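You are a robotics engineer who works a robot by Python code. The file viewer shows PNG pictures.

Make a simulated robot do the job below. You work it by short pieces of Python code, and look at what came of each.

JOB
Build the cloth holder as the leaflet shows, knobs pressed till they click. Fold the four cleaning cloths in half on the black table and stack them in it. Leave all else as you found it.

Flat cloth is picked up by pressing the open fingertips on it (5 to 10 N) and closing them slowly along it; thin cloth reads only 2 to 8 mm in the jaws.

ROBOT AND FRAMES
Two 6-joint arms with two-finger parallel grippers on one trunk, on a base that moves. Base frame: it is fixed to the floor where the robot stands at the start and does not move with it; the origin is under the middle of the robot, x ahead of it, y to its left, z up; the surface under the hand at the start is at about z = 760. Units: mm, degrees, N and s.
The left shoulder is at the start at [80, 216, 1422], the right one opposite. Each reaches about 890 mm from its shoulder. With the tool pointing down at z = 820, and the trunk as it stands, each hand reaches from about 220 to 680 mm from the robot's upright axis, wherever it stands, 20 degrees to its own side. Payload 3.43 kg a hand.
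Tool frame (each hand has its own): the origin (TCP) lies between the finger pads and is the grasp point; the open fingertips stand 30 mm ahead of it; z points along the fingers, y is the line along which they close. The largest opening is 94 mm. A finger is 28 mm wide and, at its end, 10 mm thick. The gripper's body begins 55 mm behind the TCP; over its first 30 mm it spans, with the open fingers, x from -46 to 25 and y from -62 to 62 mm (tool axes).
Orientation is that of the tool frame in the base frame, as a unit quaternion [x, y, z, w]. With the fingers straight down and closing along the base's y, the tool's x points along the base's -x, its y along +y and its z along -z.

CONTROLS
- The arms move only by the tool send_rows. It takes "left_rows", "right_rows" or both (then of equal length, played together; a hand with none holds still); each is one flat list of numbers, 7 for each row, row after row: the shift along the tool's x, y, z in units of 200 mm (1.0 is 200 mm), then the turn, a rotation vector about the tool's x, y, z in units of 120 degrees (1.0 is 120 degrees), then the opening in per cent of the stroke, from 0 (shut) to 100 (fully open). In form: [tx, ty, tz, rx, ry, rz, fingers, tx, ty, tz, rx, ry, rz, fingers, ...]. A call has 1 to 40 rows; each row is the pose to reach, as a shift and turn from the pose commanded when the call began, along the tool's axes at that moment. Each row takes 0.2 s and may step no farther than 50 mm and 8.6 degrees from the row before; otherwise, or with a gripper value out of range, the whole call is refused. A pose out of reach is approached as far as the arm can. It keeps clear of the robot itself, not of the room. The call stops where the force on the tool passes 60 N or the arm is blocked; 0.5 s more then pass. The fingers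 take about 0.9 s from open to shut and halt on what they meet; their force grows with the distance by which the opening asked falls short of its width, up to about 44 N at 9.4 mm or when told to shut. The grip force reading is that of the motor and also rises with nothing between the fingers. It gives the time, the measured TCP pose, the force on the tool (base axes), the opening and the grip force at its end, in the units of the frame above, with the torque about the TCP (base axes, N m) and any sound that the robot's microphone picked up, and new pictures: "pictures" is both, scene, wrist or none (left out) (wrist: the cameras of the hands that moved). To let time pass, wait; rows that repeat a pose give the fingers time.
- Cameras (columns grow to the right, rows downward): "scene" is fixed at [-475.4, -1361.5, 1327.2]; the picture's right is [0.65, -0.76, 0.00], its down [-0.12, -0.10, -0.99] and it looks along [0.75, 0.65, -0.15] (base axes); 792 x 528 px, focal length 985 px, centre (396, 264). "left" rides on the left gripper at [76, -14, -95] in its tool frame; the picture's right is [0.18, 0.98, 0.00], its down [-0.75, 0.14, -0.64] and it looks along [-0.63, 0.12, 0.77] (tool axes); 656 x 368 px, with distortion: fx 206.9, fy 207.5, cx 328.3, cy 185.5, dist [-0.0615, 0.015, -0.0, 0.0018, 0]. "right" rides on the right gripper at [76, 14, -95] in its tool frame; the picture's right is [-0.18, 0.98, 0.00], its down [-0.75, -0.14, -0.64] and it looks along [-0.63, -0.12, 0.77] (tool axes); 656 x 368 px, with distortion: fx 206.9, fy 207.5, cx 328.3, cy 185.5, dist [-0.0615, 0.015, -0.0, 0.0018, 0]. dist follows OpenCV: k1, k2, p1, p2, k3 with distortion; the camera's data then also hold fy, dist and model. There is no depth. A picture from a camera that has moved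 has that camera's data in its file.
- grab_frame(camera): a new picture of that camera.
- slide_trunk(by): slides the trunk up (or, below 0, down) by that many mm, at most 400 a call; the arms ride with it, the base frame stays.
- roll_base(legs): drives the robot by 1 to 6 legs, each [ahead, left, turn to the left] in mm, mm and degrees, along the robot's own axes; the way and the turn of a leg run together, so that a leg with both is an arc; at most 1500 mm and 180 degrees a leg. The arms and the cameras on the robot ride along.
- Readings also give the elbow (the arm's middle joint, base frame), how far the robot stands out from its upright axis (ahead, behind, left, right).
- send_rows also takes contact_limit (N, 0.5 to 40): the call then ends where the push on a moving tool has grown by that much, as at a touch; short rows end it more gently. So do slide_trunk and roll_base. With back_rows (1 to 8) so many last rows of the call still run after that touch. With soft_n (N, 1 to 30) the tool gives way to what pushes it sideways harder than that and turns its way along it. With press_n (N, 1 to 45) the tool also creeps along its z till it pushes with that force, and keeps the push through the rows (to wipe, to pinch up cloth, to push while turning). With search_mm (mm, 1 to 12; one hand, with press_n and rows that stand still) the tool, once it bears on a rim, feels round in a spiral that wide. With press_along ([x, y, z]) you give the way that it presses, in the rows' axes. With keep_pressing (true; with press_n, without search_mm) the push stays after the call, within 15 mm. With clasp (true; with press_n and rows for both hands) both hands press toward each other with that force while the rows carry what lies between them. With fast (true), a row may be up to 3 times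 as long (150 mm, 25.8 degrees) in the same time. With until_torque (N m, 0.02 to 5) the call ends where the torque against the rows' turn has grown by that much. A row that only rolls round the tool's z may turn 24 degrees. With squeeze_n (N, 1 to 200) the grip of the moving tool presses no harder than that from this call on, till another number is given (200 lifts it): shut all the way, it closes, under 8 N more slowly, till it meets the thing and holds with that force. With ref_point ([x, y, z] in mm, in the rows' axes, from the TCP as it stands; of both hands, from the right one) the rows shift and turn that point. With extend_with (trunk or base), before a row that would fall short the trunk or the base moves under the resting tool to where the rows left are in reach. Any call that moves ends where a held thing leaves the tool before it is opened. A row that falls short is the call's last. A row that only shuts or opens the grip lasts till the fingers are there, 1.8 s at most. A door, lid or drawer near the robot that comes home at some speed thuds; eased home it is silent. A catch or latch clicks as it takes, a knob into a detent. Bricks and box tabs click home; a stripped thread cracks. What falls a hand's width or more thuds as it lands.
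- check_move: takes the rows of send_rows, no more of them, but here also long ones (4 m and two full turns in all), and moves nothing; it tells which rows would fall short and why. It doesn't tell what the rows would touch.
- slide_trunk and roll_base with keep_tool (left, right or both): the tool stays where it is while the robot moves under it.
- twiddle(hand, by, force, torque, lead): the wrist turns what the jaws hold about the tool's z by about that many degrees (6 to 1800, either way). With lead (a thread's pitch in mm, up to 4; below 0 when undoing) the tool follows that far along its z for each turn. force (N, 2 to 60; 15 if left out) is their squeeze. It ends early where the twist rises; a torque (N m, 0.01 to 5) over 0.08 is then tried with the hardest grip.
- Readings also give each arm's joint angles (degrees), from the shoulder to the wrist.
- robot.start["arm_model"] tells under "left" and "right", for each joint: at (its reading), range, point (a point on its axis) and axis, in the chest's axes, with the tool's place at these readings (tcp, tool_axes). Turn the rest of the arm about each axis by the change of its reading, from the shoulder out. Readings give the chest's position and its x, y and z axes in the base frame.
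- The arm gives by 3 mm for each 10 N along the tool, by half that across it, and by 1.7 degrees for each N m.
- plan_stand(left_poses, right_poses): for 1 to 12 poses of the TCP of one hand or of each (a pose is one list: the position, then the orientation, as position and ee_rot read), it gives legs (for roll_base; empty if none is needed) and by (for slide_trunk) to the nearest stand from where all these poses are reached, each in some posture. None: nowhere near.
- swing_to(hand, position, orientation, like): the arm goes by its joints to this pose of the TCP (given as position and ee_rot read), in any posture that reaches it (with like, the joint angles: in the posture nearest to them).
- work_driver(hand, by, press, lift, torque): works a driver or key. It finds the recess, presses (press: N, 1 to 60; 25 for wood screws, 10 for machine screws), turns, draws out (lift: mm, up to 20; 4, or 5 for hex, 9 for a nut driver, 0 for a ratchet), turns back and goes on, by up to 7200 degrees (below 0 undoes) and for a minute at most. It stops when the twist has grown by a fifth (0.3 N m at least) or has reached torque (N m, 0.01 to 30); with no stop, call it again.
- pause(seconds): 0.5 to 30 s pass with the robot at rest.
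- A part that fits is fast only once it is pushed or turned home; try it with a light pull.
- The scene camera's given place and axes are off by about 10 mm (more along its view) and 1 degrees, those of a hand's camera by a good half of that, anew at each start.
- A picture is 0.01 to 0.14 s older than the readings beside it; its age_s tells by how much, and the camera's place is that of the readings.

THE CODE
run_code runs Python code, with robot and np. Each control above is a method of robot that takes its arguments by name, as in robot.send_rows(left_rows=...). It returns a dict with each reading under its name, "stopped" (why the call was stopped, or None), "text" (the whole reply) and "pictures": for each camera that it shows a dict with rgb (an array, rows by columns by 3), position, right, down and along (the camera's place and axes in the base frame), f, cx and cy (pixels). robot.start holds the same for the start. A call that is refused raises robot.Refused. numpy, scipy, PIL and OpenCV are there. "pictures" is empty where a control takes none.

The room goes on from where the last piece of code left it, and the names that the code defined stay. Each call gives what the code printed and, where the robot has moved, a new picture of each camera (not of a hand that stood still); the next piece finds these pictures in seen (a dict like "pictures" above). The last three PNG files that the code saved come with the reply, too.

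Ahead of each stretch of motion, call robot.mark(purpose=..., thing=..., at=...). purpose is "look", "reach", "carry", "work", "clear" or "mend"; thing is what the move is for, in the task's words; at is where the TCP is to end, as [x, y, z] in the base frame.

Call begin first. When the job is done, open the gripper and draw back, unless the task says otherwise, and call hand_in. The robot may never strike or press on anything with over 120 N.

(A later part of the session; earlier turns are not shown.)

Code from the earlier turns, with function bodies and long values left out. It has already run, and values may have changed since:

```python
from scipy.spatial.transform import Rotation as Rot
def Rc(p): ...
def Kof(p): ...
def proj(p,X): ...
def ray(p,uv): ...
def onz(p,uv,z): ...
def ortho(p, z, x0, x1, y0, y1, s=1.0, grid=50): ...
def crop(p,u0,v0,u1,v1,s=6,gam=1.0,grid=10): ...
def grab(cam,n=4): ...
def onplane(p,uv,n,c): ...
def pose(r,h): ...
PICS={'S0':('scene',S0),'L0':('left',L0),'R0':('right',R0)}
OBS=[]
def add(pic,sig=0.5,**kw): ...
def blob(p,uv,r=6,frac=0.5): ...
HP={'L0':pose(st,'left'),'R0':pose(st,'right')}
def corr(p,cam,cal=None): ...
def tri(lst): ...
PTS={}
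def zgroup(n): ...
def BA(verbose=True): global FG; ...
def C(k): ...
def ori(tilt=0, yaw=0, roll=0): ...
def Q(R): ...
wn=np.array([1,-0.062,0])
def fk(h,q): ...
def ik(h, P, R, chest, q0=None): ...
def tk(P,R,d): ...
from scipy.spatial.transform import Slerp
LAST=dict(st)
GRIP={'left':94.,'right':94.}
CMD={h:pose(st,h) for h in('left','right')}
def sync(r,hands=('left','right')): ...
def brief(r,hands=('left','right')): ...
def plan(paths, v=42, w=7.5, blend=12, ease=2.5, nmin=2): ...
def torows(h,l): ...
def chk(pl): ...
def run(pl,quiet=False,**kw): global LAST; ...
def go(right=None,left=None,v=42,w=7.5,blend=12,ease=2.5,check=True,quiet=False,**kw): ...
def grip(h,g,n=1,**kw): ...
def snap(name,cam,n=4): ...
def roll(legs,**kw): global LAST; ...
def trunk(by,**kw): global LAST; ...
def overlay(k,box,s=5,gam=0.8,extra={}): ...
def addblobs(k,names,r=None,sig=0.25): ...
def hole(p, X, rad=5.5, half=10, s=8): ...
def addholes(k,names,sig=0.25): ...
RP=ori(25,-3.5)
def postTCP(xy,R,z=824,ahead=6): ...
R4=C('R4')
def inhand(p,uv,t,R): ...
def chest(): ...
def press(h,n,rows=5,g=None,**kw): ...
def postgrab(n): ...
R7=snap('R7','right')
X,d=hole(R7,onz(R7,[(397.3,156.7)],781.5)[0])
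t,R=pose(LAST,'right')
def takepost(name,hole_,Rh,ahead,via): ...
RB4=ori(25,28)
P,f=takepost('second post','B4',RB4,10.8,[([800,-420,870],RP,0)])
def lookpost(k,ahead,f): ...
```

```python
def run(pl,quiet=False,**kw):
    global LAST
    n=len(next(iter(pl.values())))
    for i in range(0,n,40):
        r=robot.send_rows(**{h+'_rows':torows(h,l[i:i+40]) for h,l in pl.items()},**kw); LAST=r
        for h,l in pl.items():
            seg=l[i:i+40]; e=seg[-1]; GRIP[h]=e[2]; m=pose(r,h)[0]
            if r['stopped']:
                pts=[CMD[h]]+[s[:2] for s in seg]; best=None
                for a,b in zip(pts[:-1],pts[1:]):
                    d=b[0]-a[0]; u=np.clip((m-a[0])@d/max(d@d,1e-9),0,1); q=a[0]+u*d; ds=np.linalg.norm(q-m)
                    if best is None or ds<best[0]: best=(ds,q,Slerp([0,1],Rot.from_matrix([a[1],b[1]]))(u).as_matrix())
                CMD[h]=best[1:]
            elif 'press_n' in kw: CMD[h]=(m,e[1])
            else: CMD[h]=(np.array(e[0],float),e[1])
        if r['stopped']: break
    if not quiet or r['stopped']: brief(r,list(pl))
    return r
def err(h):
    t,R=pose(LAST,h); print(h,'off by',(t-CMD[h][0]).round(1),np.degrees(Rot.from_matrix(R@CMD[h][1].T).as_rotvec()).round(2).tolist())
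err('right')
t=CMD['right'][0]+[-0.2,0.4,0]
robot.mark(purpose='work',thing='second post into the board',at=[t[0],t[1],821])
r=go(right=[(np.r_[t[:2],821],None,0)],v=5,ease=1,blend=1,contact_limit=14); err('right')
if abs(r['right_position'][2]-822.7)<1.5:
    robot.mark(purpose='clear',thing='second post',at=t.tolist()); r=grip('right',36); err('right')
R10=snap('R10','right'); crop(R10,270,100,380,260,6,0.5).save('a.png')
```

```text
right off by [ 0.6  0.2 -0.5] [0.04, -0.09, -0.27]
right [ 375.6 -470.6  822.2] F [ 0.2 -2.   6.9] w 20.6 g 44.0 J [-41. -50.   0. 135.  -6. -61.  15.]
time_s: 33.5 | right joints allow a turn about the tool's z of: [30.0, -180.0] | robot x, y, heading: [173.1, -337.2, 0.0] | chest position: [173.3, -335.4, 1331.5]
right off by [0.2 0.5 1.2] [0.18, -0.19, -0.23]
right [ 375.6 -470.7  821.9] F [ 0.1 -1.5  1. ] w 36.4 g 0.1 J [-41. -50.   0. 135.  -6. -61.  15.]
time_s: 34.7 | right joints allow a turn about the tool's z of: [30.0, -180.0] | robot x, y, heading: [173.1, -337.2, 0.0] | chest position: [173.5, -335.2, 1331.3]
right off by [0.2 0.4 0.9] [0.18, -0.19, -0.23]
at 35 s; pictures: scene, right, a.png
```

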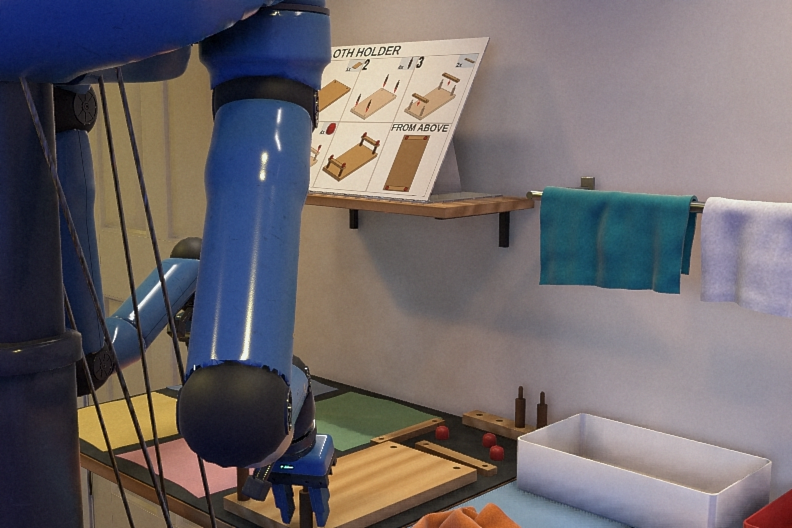

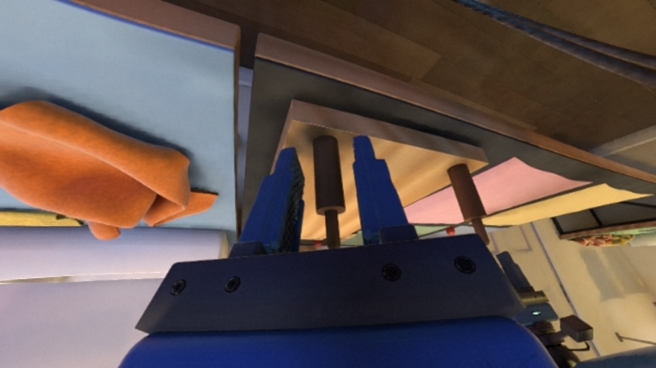

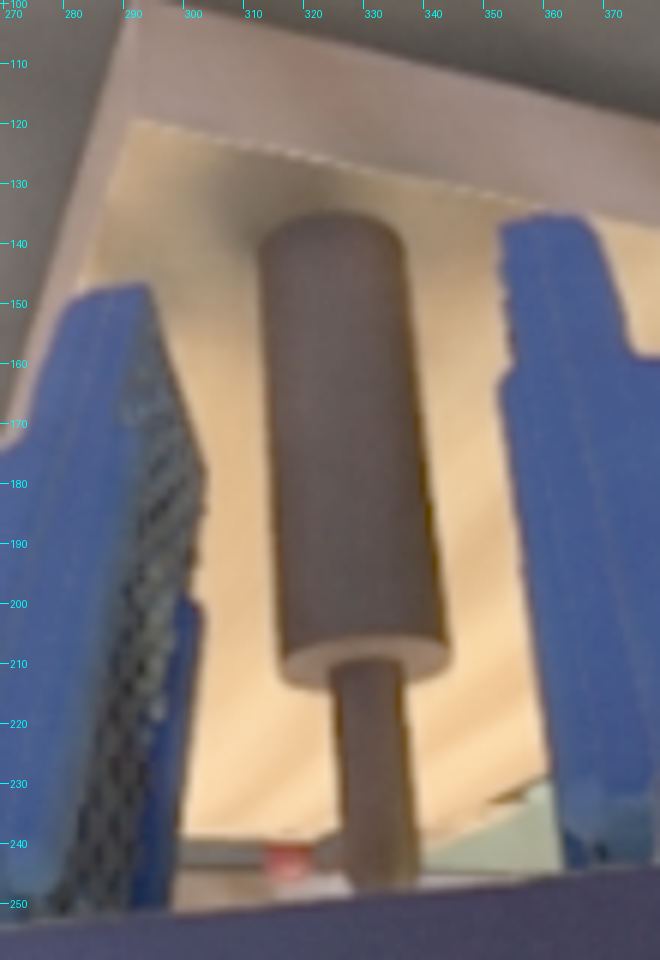

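```python
S2=C('S2'); print(onz(S2,[(520.3,385.7),(542.2,391.2)],854.9), onz(C('R8'),[(258.5,150.5),(202,161)],781.5))
X,d=hole(C('R8'),np.array([928.8,-353.8,781.5])); print(X)
P3n=np.array([920.0,-447.8]); P4n=np.array([915.6,-494.9])
t,R=CMD['right']; fb=postTCP(t,R)[1]
P,f=postTCP(P3n,RP,ahead=9)
robot.mark(purpose='reach',thing='third post',at=P.tolist())
r=go(right=[(t+fb*8+[0,0,42],R,36),(t+fb*50+[0,0,72],R,36),([640,-445,885],RP,33),(P-f*80+[0,0,20],RP,33),(P-f*40+[0,0,6],RP,33)]); err('right')
R11=snap('R11','right')
overlay('R11',(230,100,430,270),6,0.6,{**{'a%d'%z:np.r_[P3n,z] for z in (781,831,855)},**{'b%d'%z:np.r_[P4n,z] for z in (781,831,855)}}).save('a.png')
```

```text
[[ 918.2 -448.9  854.9]
 [ 914.4 -495.7  854.9]] [[ 918.9 -449.4  781.5]
 [ 916.7 -497.1  781.5]]
[ 928.3 -353.3  781.5]
right [ 871.2 -445.1  828.8] F [-0.7  2.   0.2] w 33.6 g 0.2 J [-12.  32.   0.  59.  -7. -67.  17.]
time_s: 38.5 | right joints allow a turn about the tool's z of: [150.0, -190.0] | robot x, y, heading: [173.1, -337.2, 0.0] | chest position: [173.6, -335.1, 1331.3]
right off by [ 0.1 -0.3 -1.2] [-0.03, 0.15, -0.03]
at 38 s; pictures: scene, right, a.png
```

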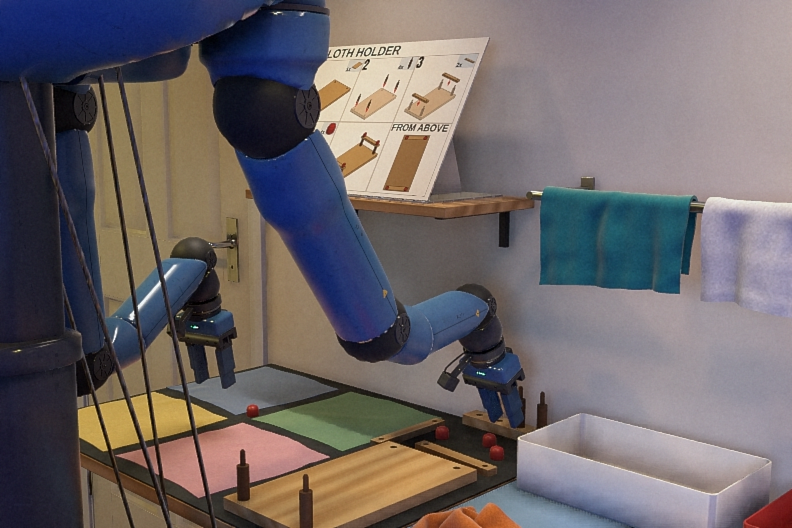

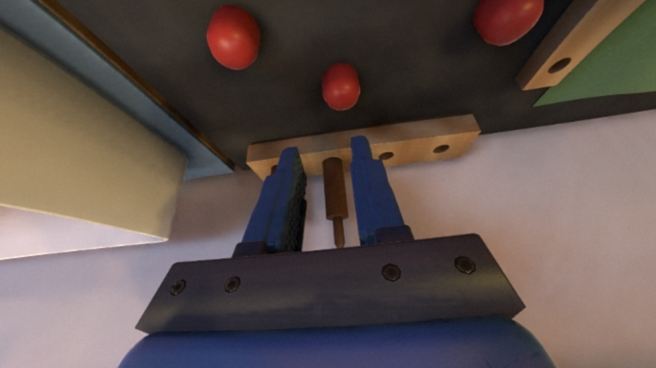

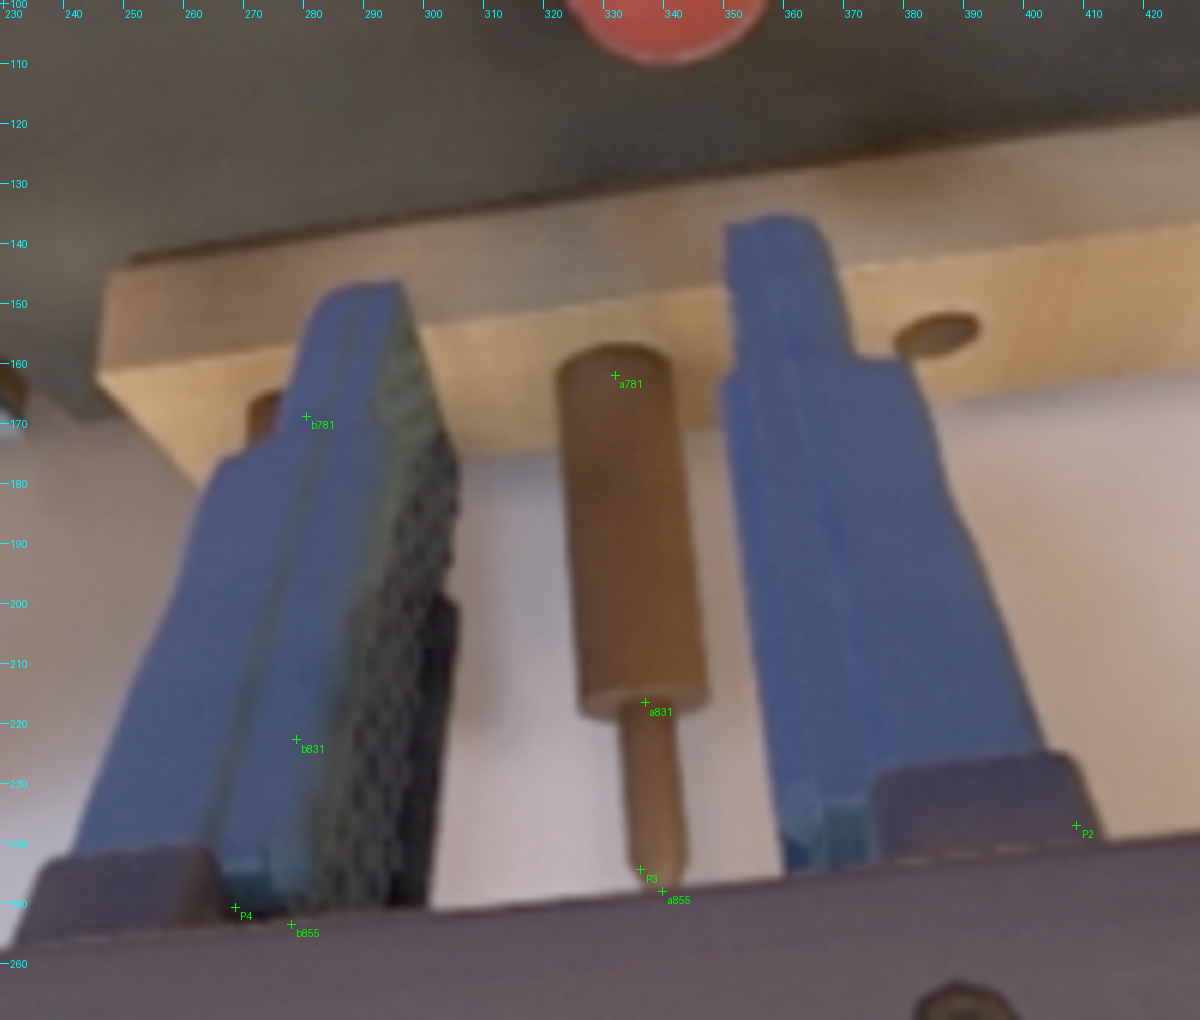

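```python
P,f=postTCP(P3n+[-0.3,-0.3],RP,ahead=9,z=824.5)
r=go(right=[(P,RP,33)],v=25,ease=1.5,quiet=True); err('right')
RB1=ori(25,5)
P,f=takepost('third post','B1',RB1,8.7,[]); err('right')
R12=lookpost('R12',8.7,f)
```

```text
right off by [ 0.4  0.4 -0.7] [-0.06, 0.16, 0.08]
right [ 911.2 -447.2  823.5] F [ 1.2  2.1 -0.6] w 19.9 g 44.4 J [-11.  43.   0.  39.  -7. -58.  17.]
time_s: 40.4 | right joints allow a turn about the tool's z of: [150.0, -190.0] | robot x, y, heading: [173.1, -337.2, 0.0] | chest position: [173.7, -335.1, 1331.3]
right [ 688.1 -348.9  845.7] F [0.3 0.1 1.8] w 20.6 g 44.1 J [-29.   8.   0.  99. -10. -84.  23.]
time_s: 43.5 | right joints allow a turn about the tool's z of: [150.0, -190.0] | robot x, y, heading: [173.1, -337.2, 0.0] | chest position: [173.7, -335.0, 1331.3]
right off by [-0.1  0.8 -1.8] [-0.04, 0.02, -0.07]
[ 696.8 -348.1  845.7]
at 43 s; pictures: scene, right, a.png
```

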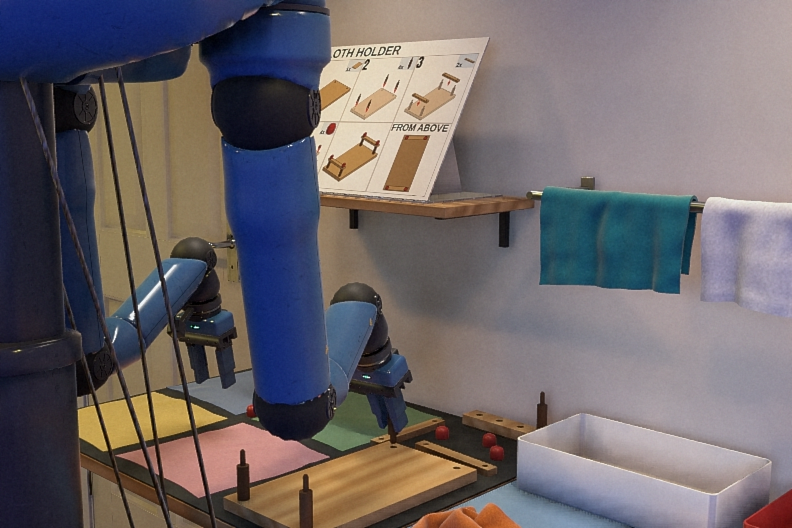

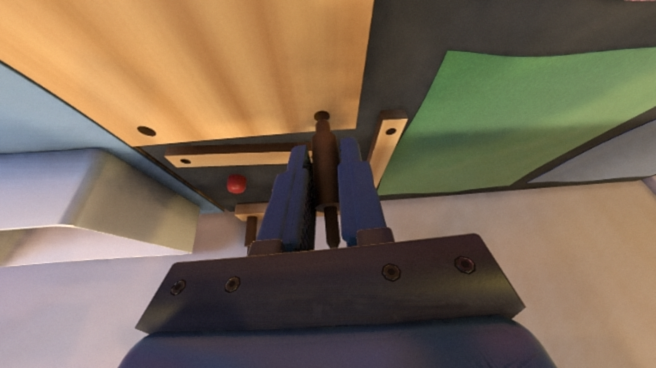

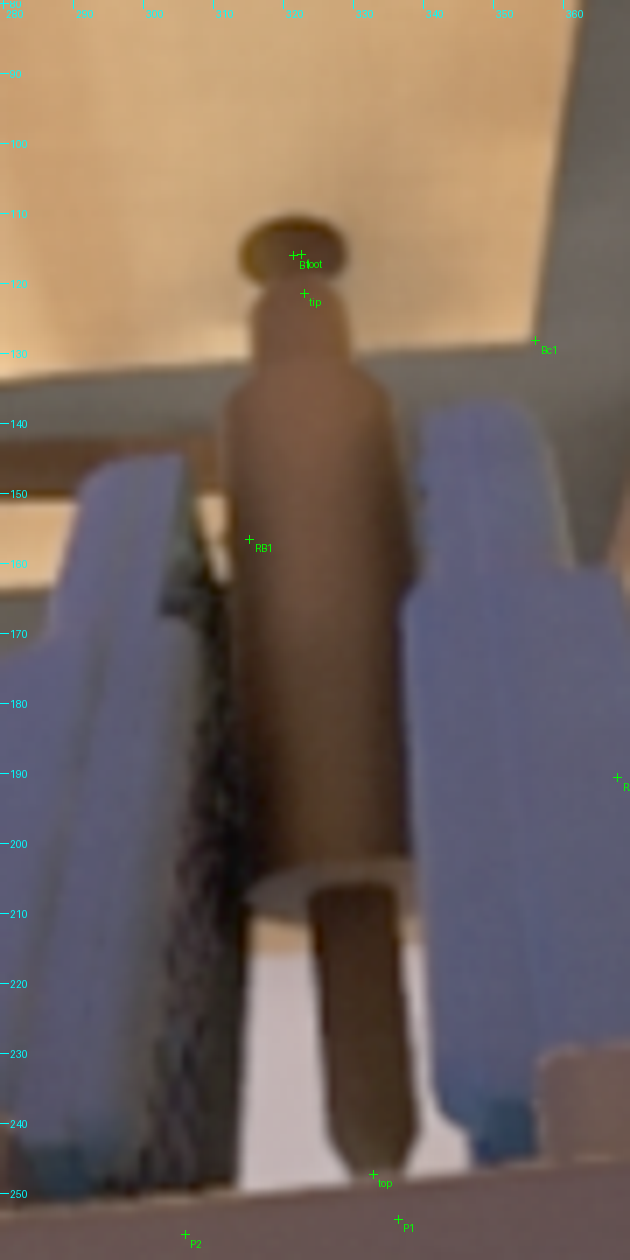

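```python
def seatpost(name,d,zg):
    t=CMD['right'][0]+d
    robot.mark(purpose='work',thing=name+' into the board',at=[t[0],t[1],zg])
    r=go(right=[(np.r_[t[:2],zg-1.2],None,0)],v=5,ease=1,blend=1,contact_limit=14); err('right')
    assert abs(r['right_position'][2]-zg)<1.8
    robot.mark(purpose='clear',thing=name,at=t.tolist()); r=grip('right',36,quiet=True)
seatpost('third post',np.array([0,-0.4,0]),823.5)
t,R=CMD['right']; fb=postTCP(t,R)[1]
P,f=postTCP(P4n+[-0.3,-0.3],RP,ahead=9,z=825)
robot.mark(purpose='reach',thing='fourth post',at=P.tolist())
r=go(right=[(t+fb*8+[0,0,42],R,36),(t+fb*45+[0,0,72],R,36),([790,-465,872],RP,36),(P-f*50+[0,0,10],RP,36),(P,RP,36)]); err('right')
R13=snap('R13','right')
overlay('R13',(230,100,430,270),6,0.6,{'b%d'%z:np.r_[P4n,z] for z in (781,831,855)}).save('a.png')
```

```text
right [ 688.5 -349.3  823.3] F [1.5 1.7 5.3] w 20.6 g 43.9 J [-29.   7.   0.  95. -10. -79.  24.]
time_s: 45.1 | right joints allow a turn about the tool's z of: [140.0, -190.0] | robot x, y, heading: [173.2, -337.2, 0.0] | chest position: [173.3, -335.1, 1331.4]
right off by [0.3 0.8 1. ] [0.11, -0.2, -0.16]
right [ 906.1 -494.3  824.1] F [-1.3 -0.4  0.1] w 35.7 g 0.0 J [ -6.  39.   0.  46.  -5. -61.  11.]
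time_s: 49.0 | right joints allow a turn about the tool's z of: [160.0, -180.0] | robot x, y, heading: [173.1, -337.2, 0.0] | chest position: [173.6, -335.1, 1331.3]
right off by [-0.2  0.4 -0.9] [-0.05, -0.21, -0.03]
at 49 s; pictures: scene, right, a.png
```

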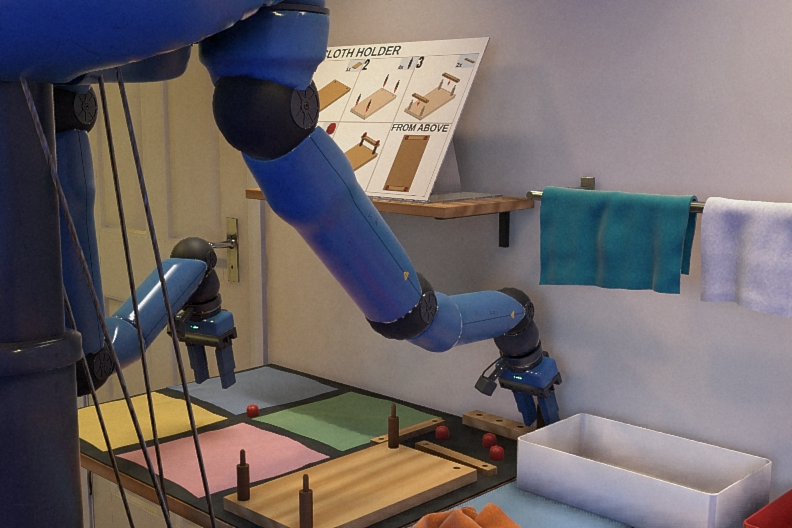

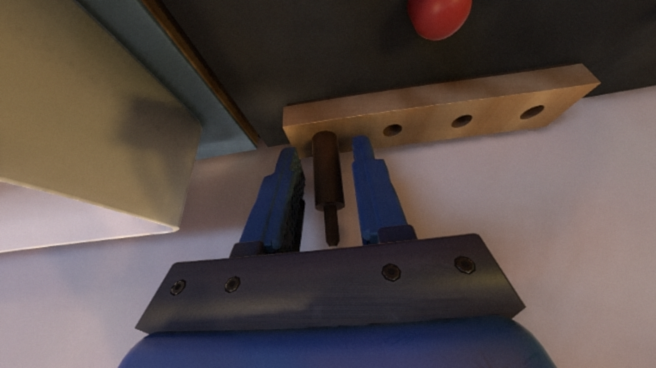

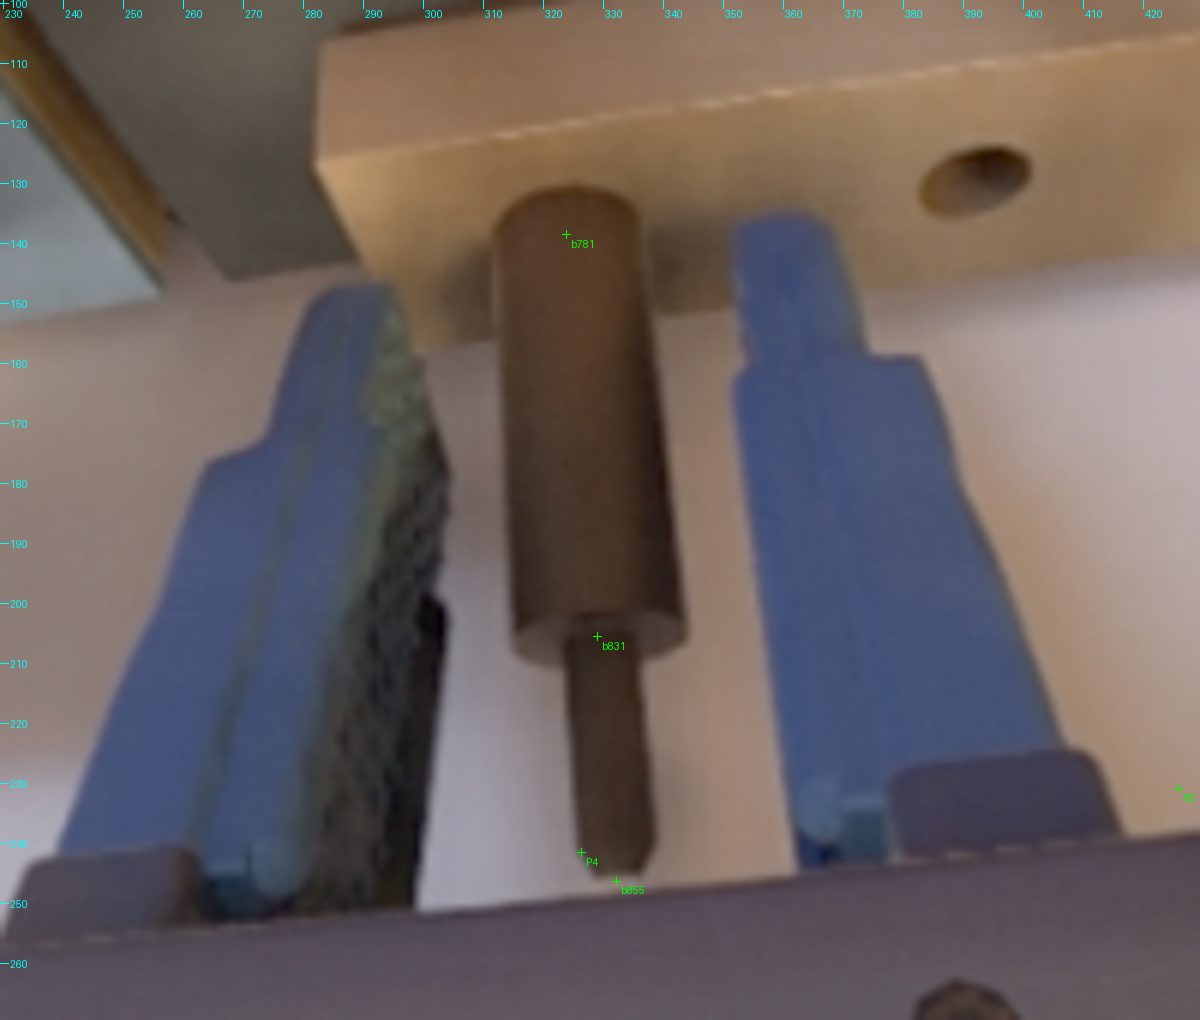

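```python
P,f=takepost('fourth post','B2',RP,8.7,[]); err('right')
R14=lookpost('R14',8.7,f)
```

```text
right [ 906.3 -494.2  823.7] F [-1.5 -0.1  0.1] w 20.3 g 43.7 J [ -6.  39.   0.  46.  -5. -60.  11.]
time_s: 49.7 | right joints allow a turn about the tool's z of: [160.0, -180.0] | robot x, y, heading: [173.1, -337.2, 0.0] | chest position: [173.7, -335.1, 1331.3]
right [ 680.5 -484.2  846.6] F [ 0.4 -0.1  0.3] w 20.6 g 43.5 J [-12.  -0.   0. 108.  -7. -84.  15.]
time_s: 52.6 | right joints allow a turn about the tool's z of: [150.0, -180.0] | robot x, y, heading: [173.1, -337.2, 0.0] | chest position: [173.8, -335.2, 1331.3]
right off by [ 0.4  0.2 -1.1] [-0.05, -0.21, -0.03]
[ 689.2 -484.7  846.6]
at 53 s; pictures: scene, right, a.png
```

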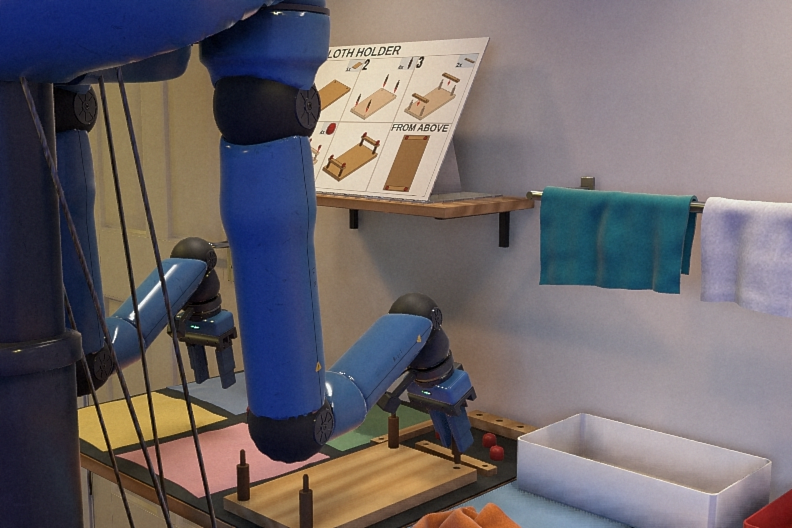

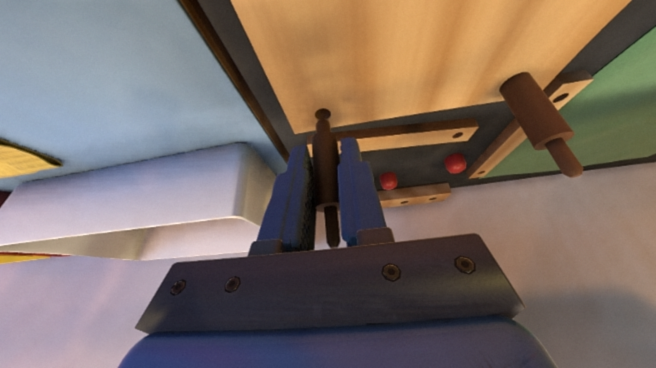

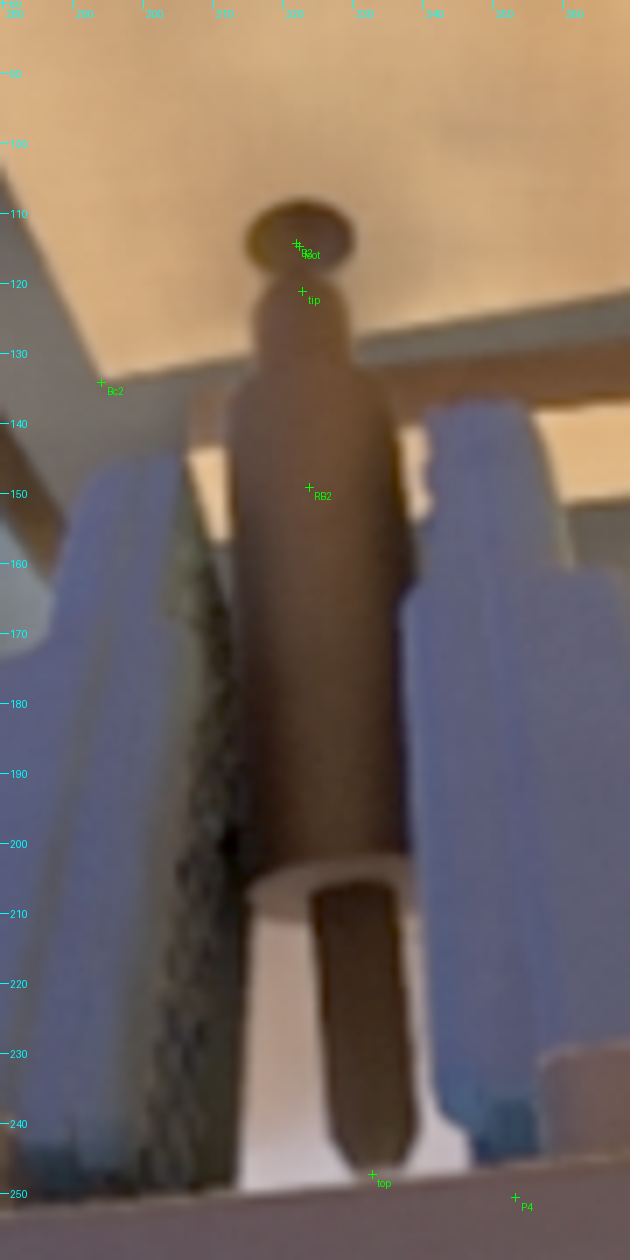

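```python
seatpost('fourth post',np.array([-0.3,0.2,0]),823.7)
def railpose(a,b,lean,flip=False,zt=762.5):
    # hand closing across a rail a->b, fingers leaning toward b; lowest fingertip corner at zt, tip middle over the rail's middle
    a=np.array(a); b=np.array(b); yw=np.degrees(np.arctan2(b[1]-a[1],b[0]-a[0])); R=ori(lean,yw)
    m=(a+b)/2; P=np.r_[m[:2],zt+30*np.cos(np.radians(lean))+14*np.sin(np.radians(lean))]; P[:2]-=R[:2,2]*25
    return P,R
for tz in (1331.3,1351.3):
  ch=chest(); ch[2]=tz
  for h,a,b,c,d,lean in(('right','RB2','RB1','B2','B1',0),('right','RB2','RB1','B2','B1',6),('left','RA1','RA2','B3','B4',15),('left','RA1','RA2','B3','B4',20)):
    P,R=railpose(PTS[a],PTS[b],lean); q=ik(h,P,R,ch); P2,R2=railpose(PTS[c],PTS[d],lean,zt=866); q2=ik(h,P2,R2,ch)
    print(tz,h,lean,P,q[0],round(q[1],1),P2,q2[0],round(q2[1],1))
```

```text
right [ 680.3 -484.   823.6] F [-0.3 -0.4  6.4] w 20.6 g 43.9 J [-12.  -1.   0. 105.  -7. -79.  15.]
time_s: 54.3 | right joints allow a turn about the tool's z of: [150.0, -180.0] | robot x, y, heading: [173.1, -337.2, 0.0] | chest position: [172.9, -335.1, 1331.5]
right off by [0.5 0.2 1.1] [-0.05, -0.43, -0.03]
1331.3 right 0 [ 755.7 -429.9  792.5] [-13.5  27.1   0.   64.5   0.  -91.6 -68.7] 0.0 [ 692.8 -416.9  896. ] [ -16.9   19.4    0.    95.3    0.  -114.7  -69.7] 0.0
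1331.3 right 6 [ 755.3 -432.4  793.8] [-11.   25.5   0.   67.1   5.7 -90.6 -71.1] 0.0 [ 692.7 -419.5  897.3] [ -14.1   18.2    0.    97.1    6.2 -113.4  -70. ] 0.0
1331.3 left 15 [ 797.3 -291.7  795.1] [-19.   27.7   0.   62.7  -4.1 -76.   15.9] 0.0 [ 389.7 -392.   898.6] [ -57.6  -11.     0.   131.3    9.2 -107.8  -32.1] 0.0
1331.3 left 20 [ 795.2 -291.6  795.5] [-19.6  24.2   0.   67.5  -5.7 -72.4  16.8] 0.0 [ 389.8 -389.9  899. ] [ -55.   -13.9    0.   132.8   12.6 -102.7  -33.9] 0.0
1351.3 right 0 [ 755.7 -429.9  792.5] [-13.5  27.6   0.   60.    0.  -87.6 -68.7] 0.0 [ 692.8 -416.9  896. ] [ -16.9   18.5    0.    92.9    0.  -111.4  -69.7] 0.0
1351.3 right 6 [ 755.3 -432.4  793.8] [-11.   25.9   0.   62.8   5.7 -86.8 -71.5] 0.0 [ 692.7 -419.5  897.3] [ -14.1   17.3    0.    94.7    6.1 -110.1  -70.4] 0.0
1351.3 left 15 [ 797.3 -291.7  795.1] [-19.   28.3   0.   58.1  -4.1 -72.   16.2] 0.0 [ 389.7 -392.   898.6] [ -57.6  -12.3    0.   128.5    9.  -103.8  -32.8] 0.0
1351.3 left 20 [ 795.2 -291.6  795.5] [-19.6  24.7   0.   63.1  -5.8 -68.6  17.2] 0.0 [ 389.8 -389.9  899. ] [-55.  -15.1   0.  130.   12.4 -98.7 -34.8] 0.0
at 56 s; pictures: scene, right
```

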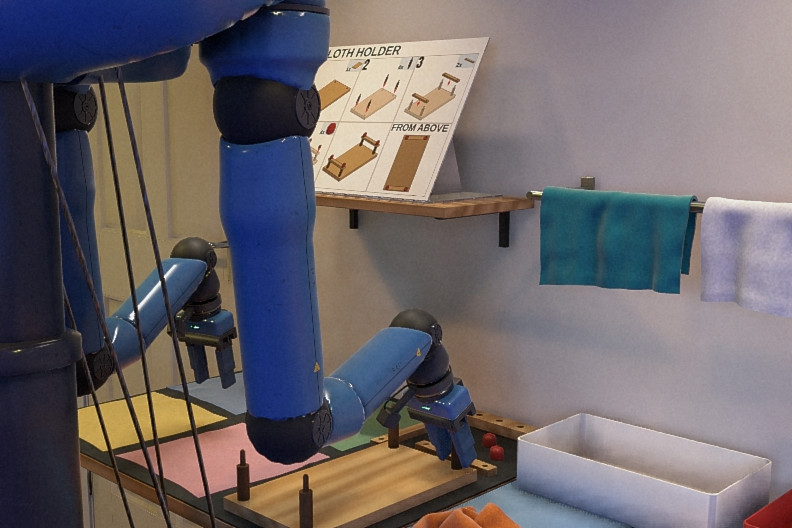

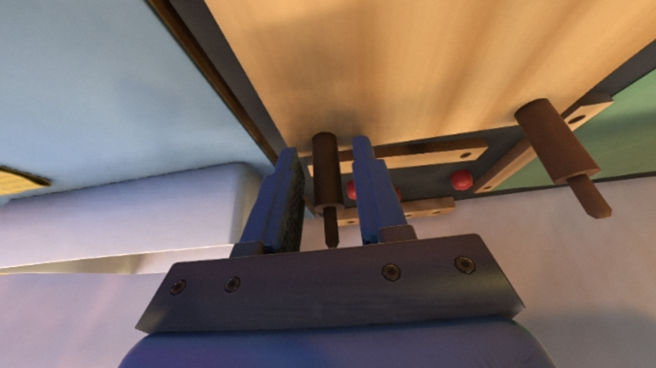

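```python
t,R=CMD['right']; fb=postTCP(t,R)[1]
P,Rr=railpose(PTS['RB2'],PTS['RB1'],6,zt=763)
robot.mark(purpose='reach',thing='first rail',at=P.tolist())
r=go(right=[(t+fb*8+[0,0,42],R,36),(t+fb*30+[0,10,72],R,40),(P+[0,0,85],Rr,44),(P+[0,0,22],Rr,44)]); err('right')
R15=snap('R15','right'); addholes('R15',['RB2'])
overlay('R15',(200,0,460,270),4,0.7).save('a.png')
```

```text
right [ 755.6 -432.5  815.4] F [ 0.4 -0.1  0.2] w 42.7 g 0.0 J [-11.  25.   0.  71.   6. -94. -71.]
time_s: 59.6 | right joints allow a turn about the tool's z of: [240.0, -100.0] | robot x, y, heading: [173.1, -337.2, 0.0] | chest position: [173.7, -335.1, 1331.3]
right off by [ 0.3 -0.1 -0.9] [0.08, -0.16, -0.12]
R15 RB2 [ 0.8 -2.3  0. ] dia 9.8
at 60 s; pictures: scene, right, a.png
```

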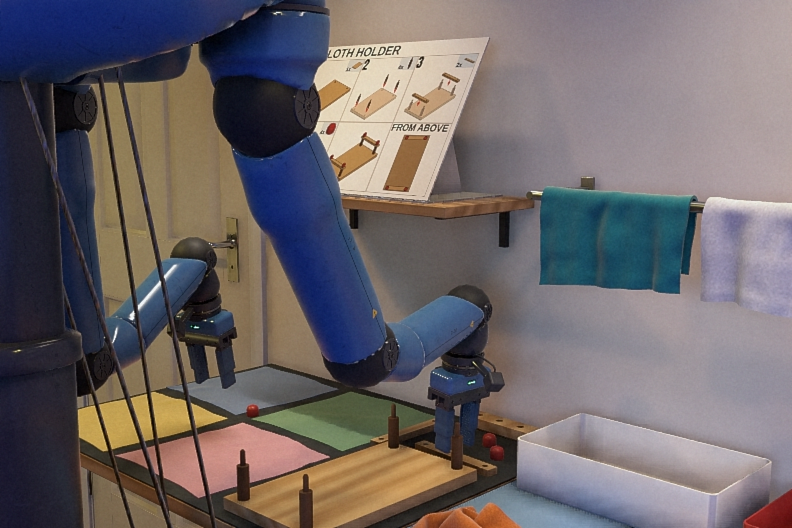

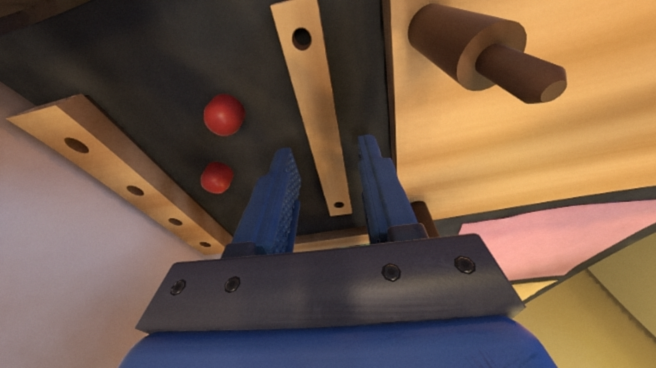

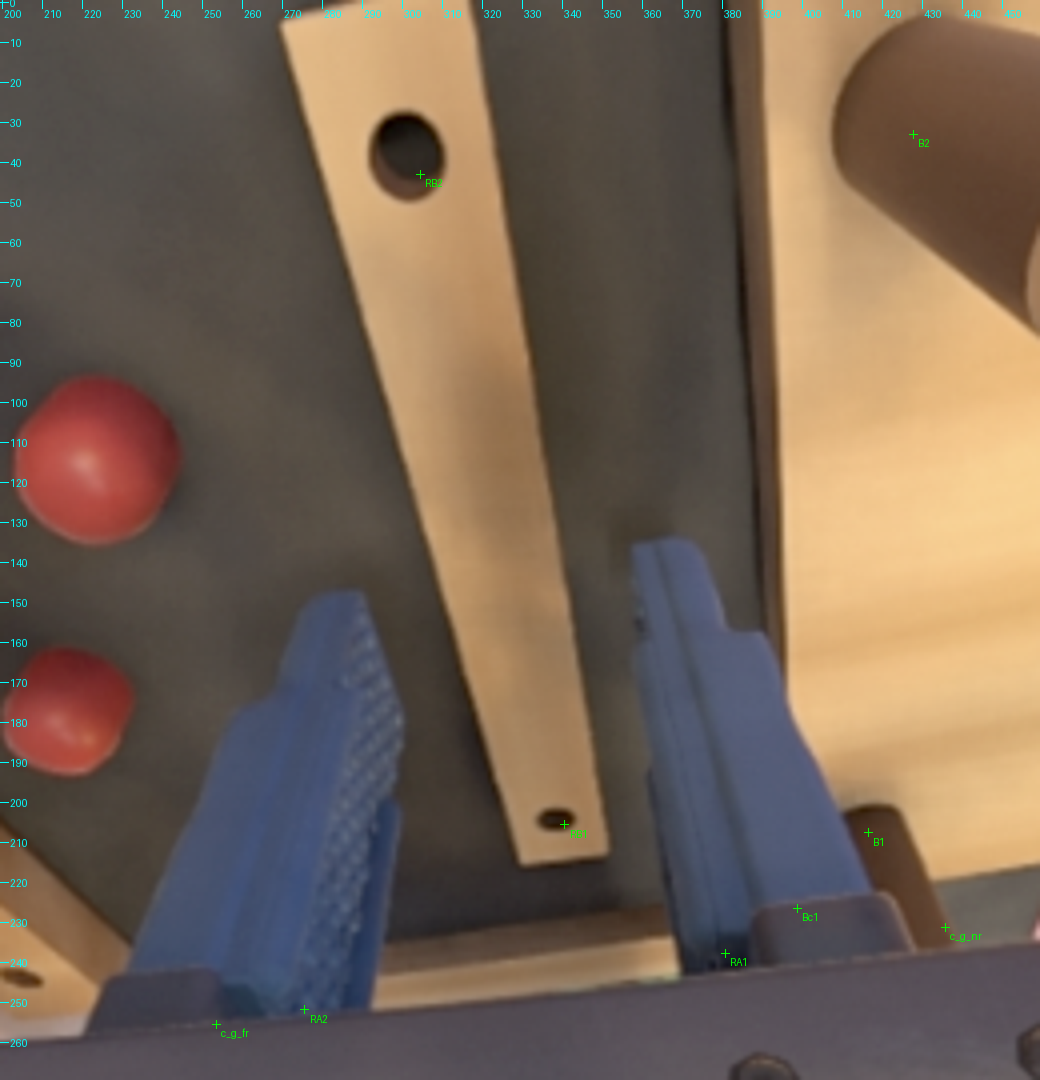

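```python
OBS[:]=[o for o in OBS if not(o[0]=='R15')]
add('R15',0.4,RB2=(301.2,38.2),RB1=(338.3,204.2))
add('R12',0.4,B1=(321.5,115.6),Bc1=(355.4,128.6)); add('R14',0.4,B2=(322.4,113.6),Bc2=(294.3,133.8)); add('R9',0.4,B4=(323,116.3),Bc4=(293,90.6)); add('R5',0.5,B3=(320.7,114.3),Bc3=(353.3,129),c_p_nr=(369,148.4))
addholes('R12',['B2','RB2','RA1']); addholes('R14',['RB1']); addholes('R11',['RA2'])
for k in [k for k in PICS if not any(o[0]==k for o in OBS)]: pass
BA()
```

```text
R12 B2 [-0.1  0.1  0. ] dia 11.6
R12 RB2 [-0.2  0.   0. ] dia 9.1
R12 RA1 [-0.2 -0.1  0. ] dia 9.4
R14 RB1 [-0.4  0.1  0. ] dia 9.2
R11 RA2 [-0.4 -0.2  0. ] dia 9.6
cost 15.704143694656025 {'scene': [0.62, -2.59, 0.95, -0.24, 0.16, -0.0], 'left': [-0.3, -1.11, 6.14, 0.56, 0.06, 0.37], 'right': [1.09, -3.91, 4.52, -0.07, 0.09, -0.3]} [13.5 47.5 28.9] {'cloth': np.float64(760.2), 'board': np.float64(780.6), 'rail': np.float64(770.7), 'post': np.float64(854.0)}
[]
{'B1': [698.6, -349.2, 780.5], 'B2': [690.4, -485.2, 780.5], 'B3': [394.8, -330.6, 780.6], 'B4': [386.6, -466.4, 780.6], 'Bc1': [717.0, -322.8, 780.6], 'Bc2': [705.3, -513.2, 780.6], 'Bc3': [380.7, -302.3, 780.6], 'Bc4': [369.1, -492.4, 780.6], 'P1': [912.4, -353.7, 854.0], 'P2': [909.3, -400.6, 854.0], 'P3': [905.2, -447.9, 854.0], 'P4': [901.7, -495.1, 854.0], 'RA1': [737.7, -288.1, 770.7], 'RA2': [873.5, -296.6, 770.8], 'RB1': [766.8, -362.8, 770.7], 'RB2': [748.0, -497.6, 770.7], 'c_b_fl': [960.1, 252.2, 760.2], 'c_b_fr': [933.6, -0.3, 760.2], 'c_b_nl': [709.1, 280.8, 760.2], 'c_b_nr': [682.5, 27.9, 760.0], 'c_g_fl': [936.5, -31.3, 760.2], 'c_g_fr': [922.8, -277.9, 760.1], 'c_g_nl': [684.3, -9.8, 760.2], 'c_g_nr': [669.9, -260.5, 760.2], 'c_p_fl': [661.8, -14.8, 760.4], 'c_p_fr': [638.0, -264.8, 760.3], 'c_p_nl': [409.4, 11.8, 760.1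], 'c_p_nr': [386.1, -238.8, 760.1], 'c_y_fl': [675.3, 274.8, 760.2], 'c_y_fr': [660.6, 23.0, 760.2], 'c_y_nl': [421.3, 290.7, 760.2], 'c_y_nr': [406.9, 41.0, 760.1]}
at 60 s; pictures: none, as the robot has not moved
```

```python
P,Rr=railpose(PTS['RB2'],PTS['RB1'],6,zt=762.5)
r=go(right=[(P,Rr,44)],v=12,ease=1,quiet=True); err('right')
r=grip('right',0); err('right')
R16=snap('R16','right'); t,R=HP['R16']
crop(R16,220,0,420,260,4,0.7).save('a.png')
for n in('RB2','RB1'): print(n,proj(R16,PTS[n]))
```

```text
right off by [ 0.4 -0.1 -1.3] [0.08, -0.16, 0.03]
right [ 757.5 -432.7  792.7] F [ 0.8 -1.9  0.4] w 20.6 g 44.3 J [-11.  26.   0.  66.   6. -90. -71.]
time_s: 61.7 | right joints allow a turn about the tool's z of: [240.0, -100.0] | robot x, y, heading: [173.1, -337.2, 0.0] | chest position: [173.6, -335.1, 1331.3]
right off by [ 0.4  0.1 -1.1] [-0.06, 0.17, 0.05]
RB2 [300.8  49.7]
RB1 [342. 225.]
at 62 s; pictures: scene, right, a.png
```

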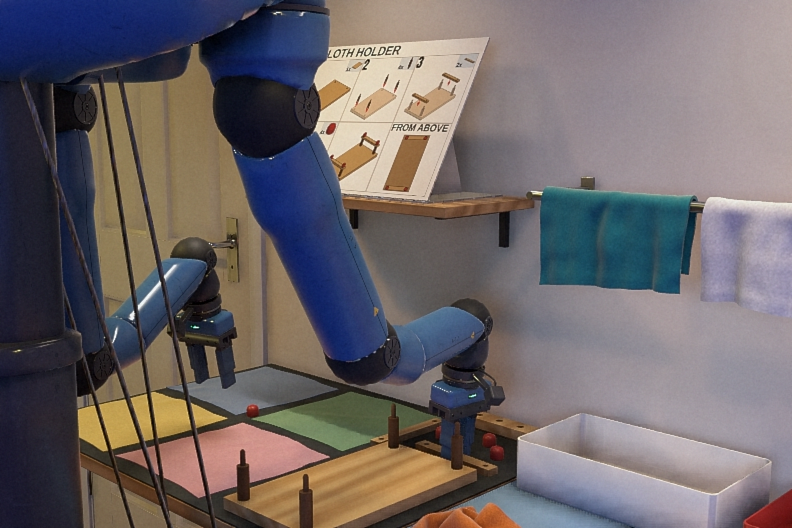

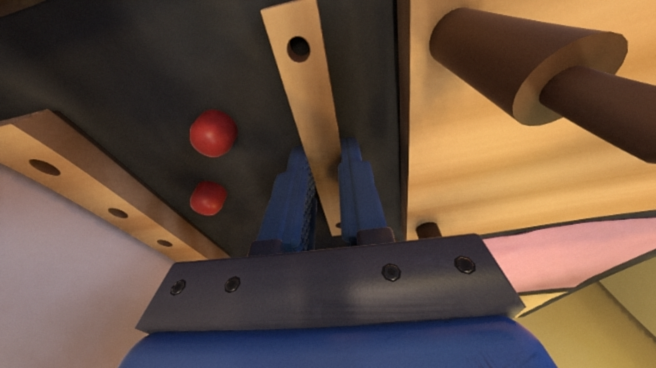

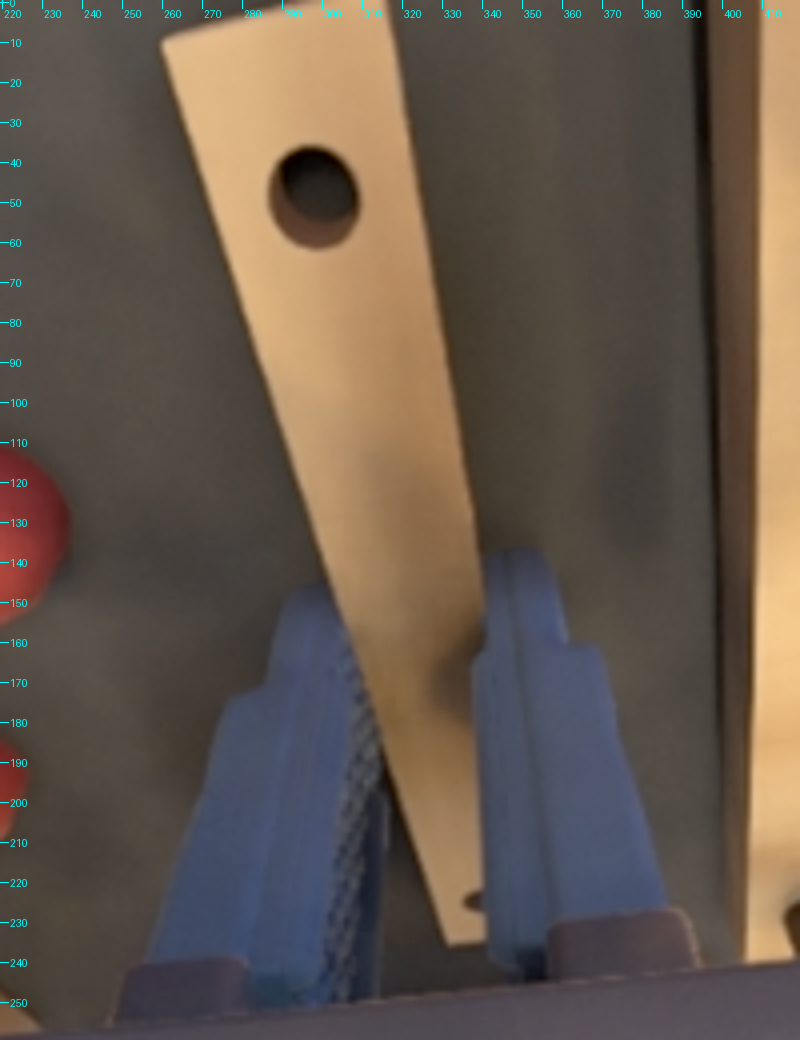

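```python
def railtarget(h,k,uvn,uvf,A,B,ztop,z0=770.7):
    p=C(k); t,R=HP[k]; a,b=onz(p,[uvn,uvf],z0); print('holes',a,b,np.linalg.norm(b-a))
    u=(b-a)/np.linalg.norm(b-a); A=np.array(A); B=np.array(B)
    dy=np.arctan2(B[1]-A[1],B[0]-A[0])-np.arctan2(u[1],u[0]); Rz=Rot.from_euler('z',dy).as_matrix()
    m=a+u*68; M=np.r_[(A[:2]+B[:2])/2,ztop]
    loc=[(a-t)@R,(a+u*136-t)@R]
    return M+Rz@(t-m), Rz@R, loc
P,Rr2,RL=railtarget('right','R16',(298.0,48.7),(340.3,224.7),PTS['B2'],PTS['B1'],871)
t=CMD['right'][0]
robot.mark(purpose='carry',thing='first rail',at=P.tolist())
r=go(right=[(t+[0,0,70],None,0),(t+[-8,2,P[2]-t[2]+2],None,0),(P+[0,0,2],Rr2,0),(P,Rr2,0)],v=30,blend=8); err('right')
R17=snap('R17','right'); t,R=HP['R17']
ex={'h2':t+R@RL[0],'h1':t+R@RL[1],'T2':np.r_[PTS['B2'][:2],854],'T1':np.r_[PTS['B1'][:2],854]}; print(ex)
overlay('R17',(220,0,420,260),4,0.7,ex).save('a.png'); S3=snap('S3','scene'); overlay('S3',(370,360,500,480),8,0.7,ex).save('b.png')
```

```text
holes [ 749.  -498.3  770.7] [ 768.  -363.8  770.7] 135.8824901794308
right [ 694.1 -418.1  891.9] F [ 1.   0.2 -0.5] w 20.6 g 43.9 J [ -14.   18.    0.   96.    6. -112.  -70.]
time_s: 63.8 | right joints allow a turn about the tool's z of: [240.0, -100.0] | robot x, y, heading: [173.1, -337.2, 0.0] | chest position: [173.8, -335.1, 1331.3]
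right off by [ 0.5  0.9 -1.1] [-0.17, -0.24, 0.18]
{'h2': array([ 691.2, -484.2,  870.1]), 'h1': array([ 699. , -348.5,  869.7]), 'T2': array([ 690.4, -485.2,  854. ]), 'T1': array([ 698.6, -349.2,  854. ])}
at 64 s; pictures: scene, right, a.png, b.png
```

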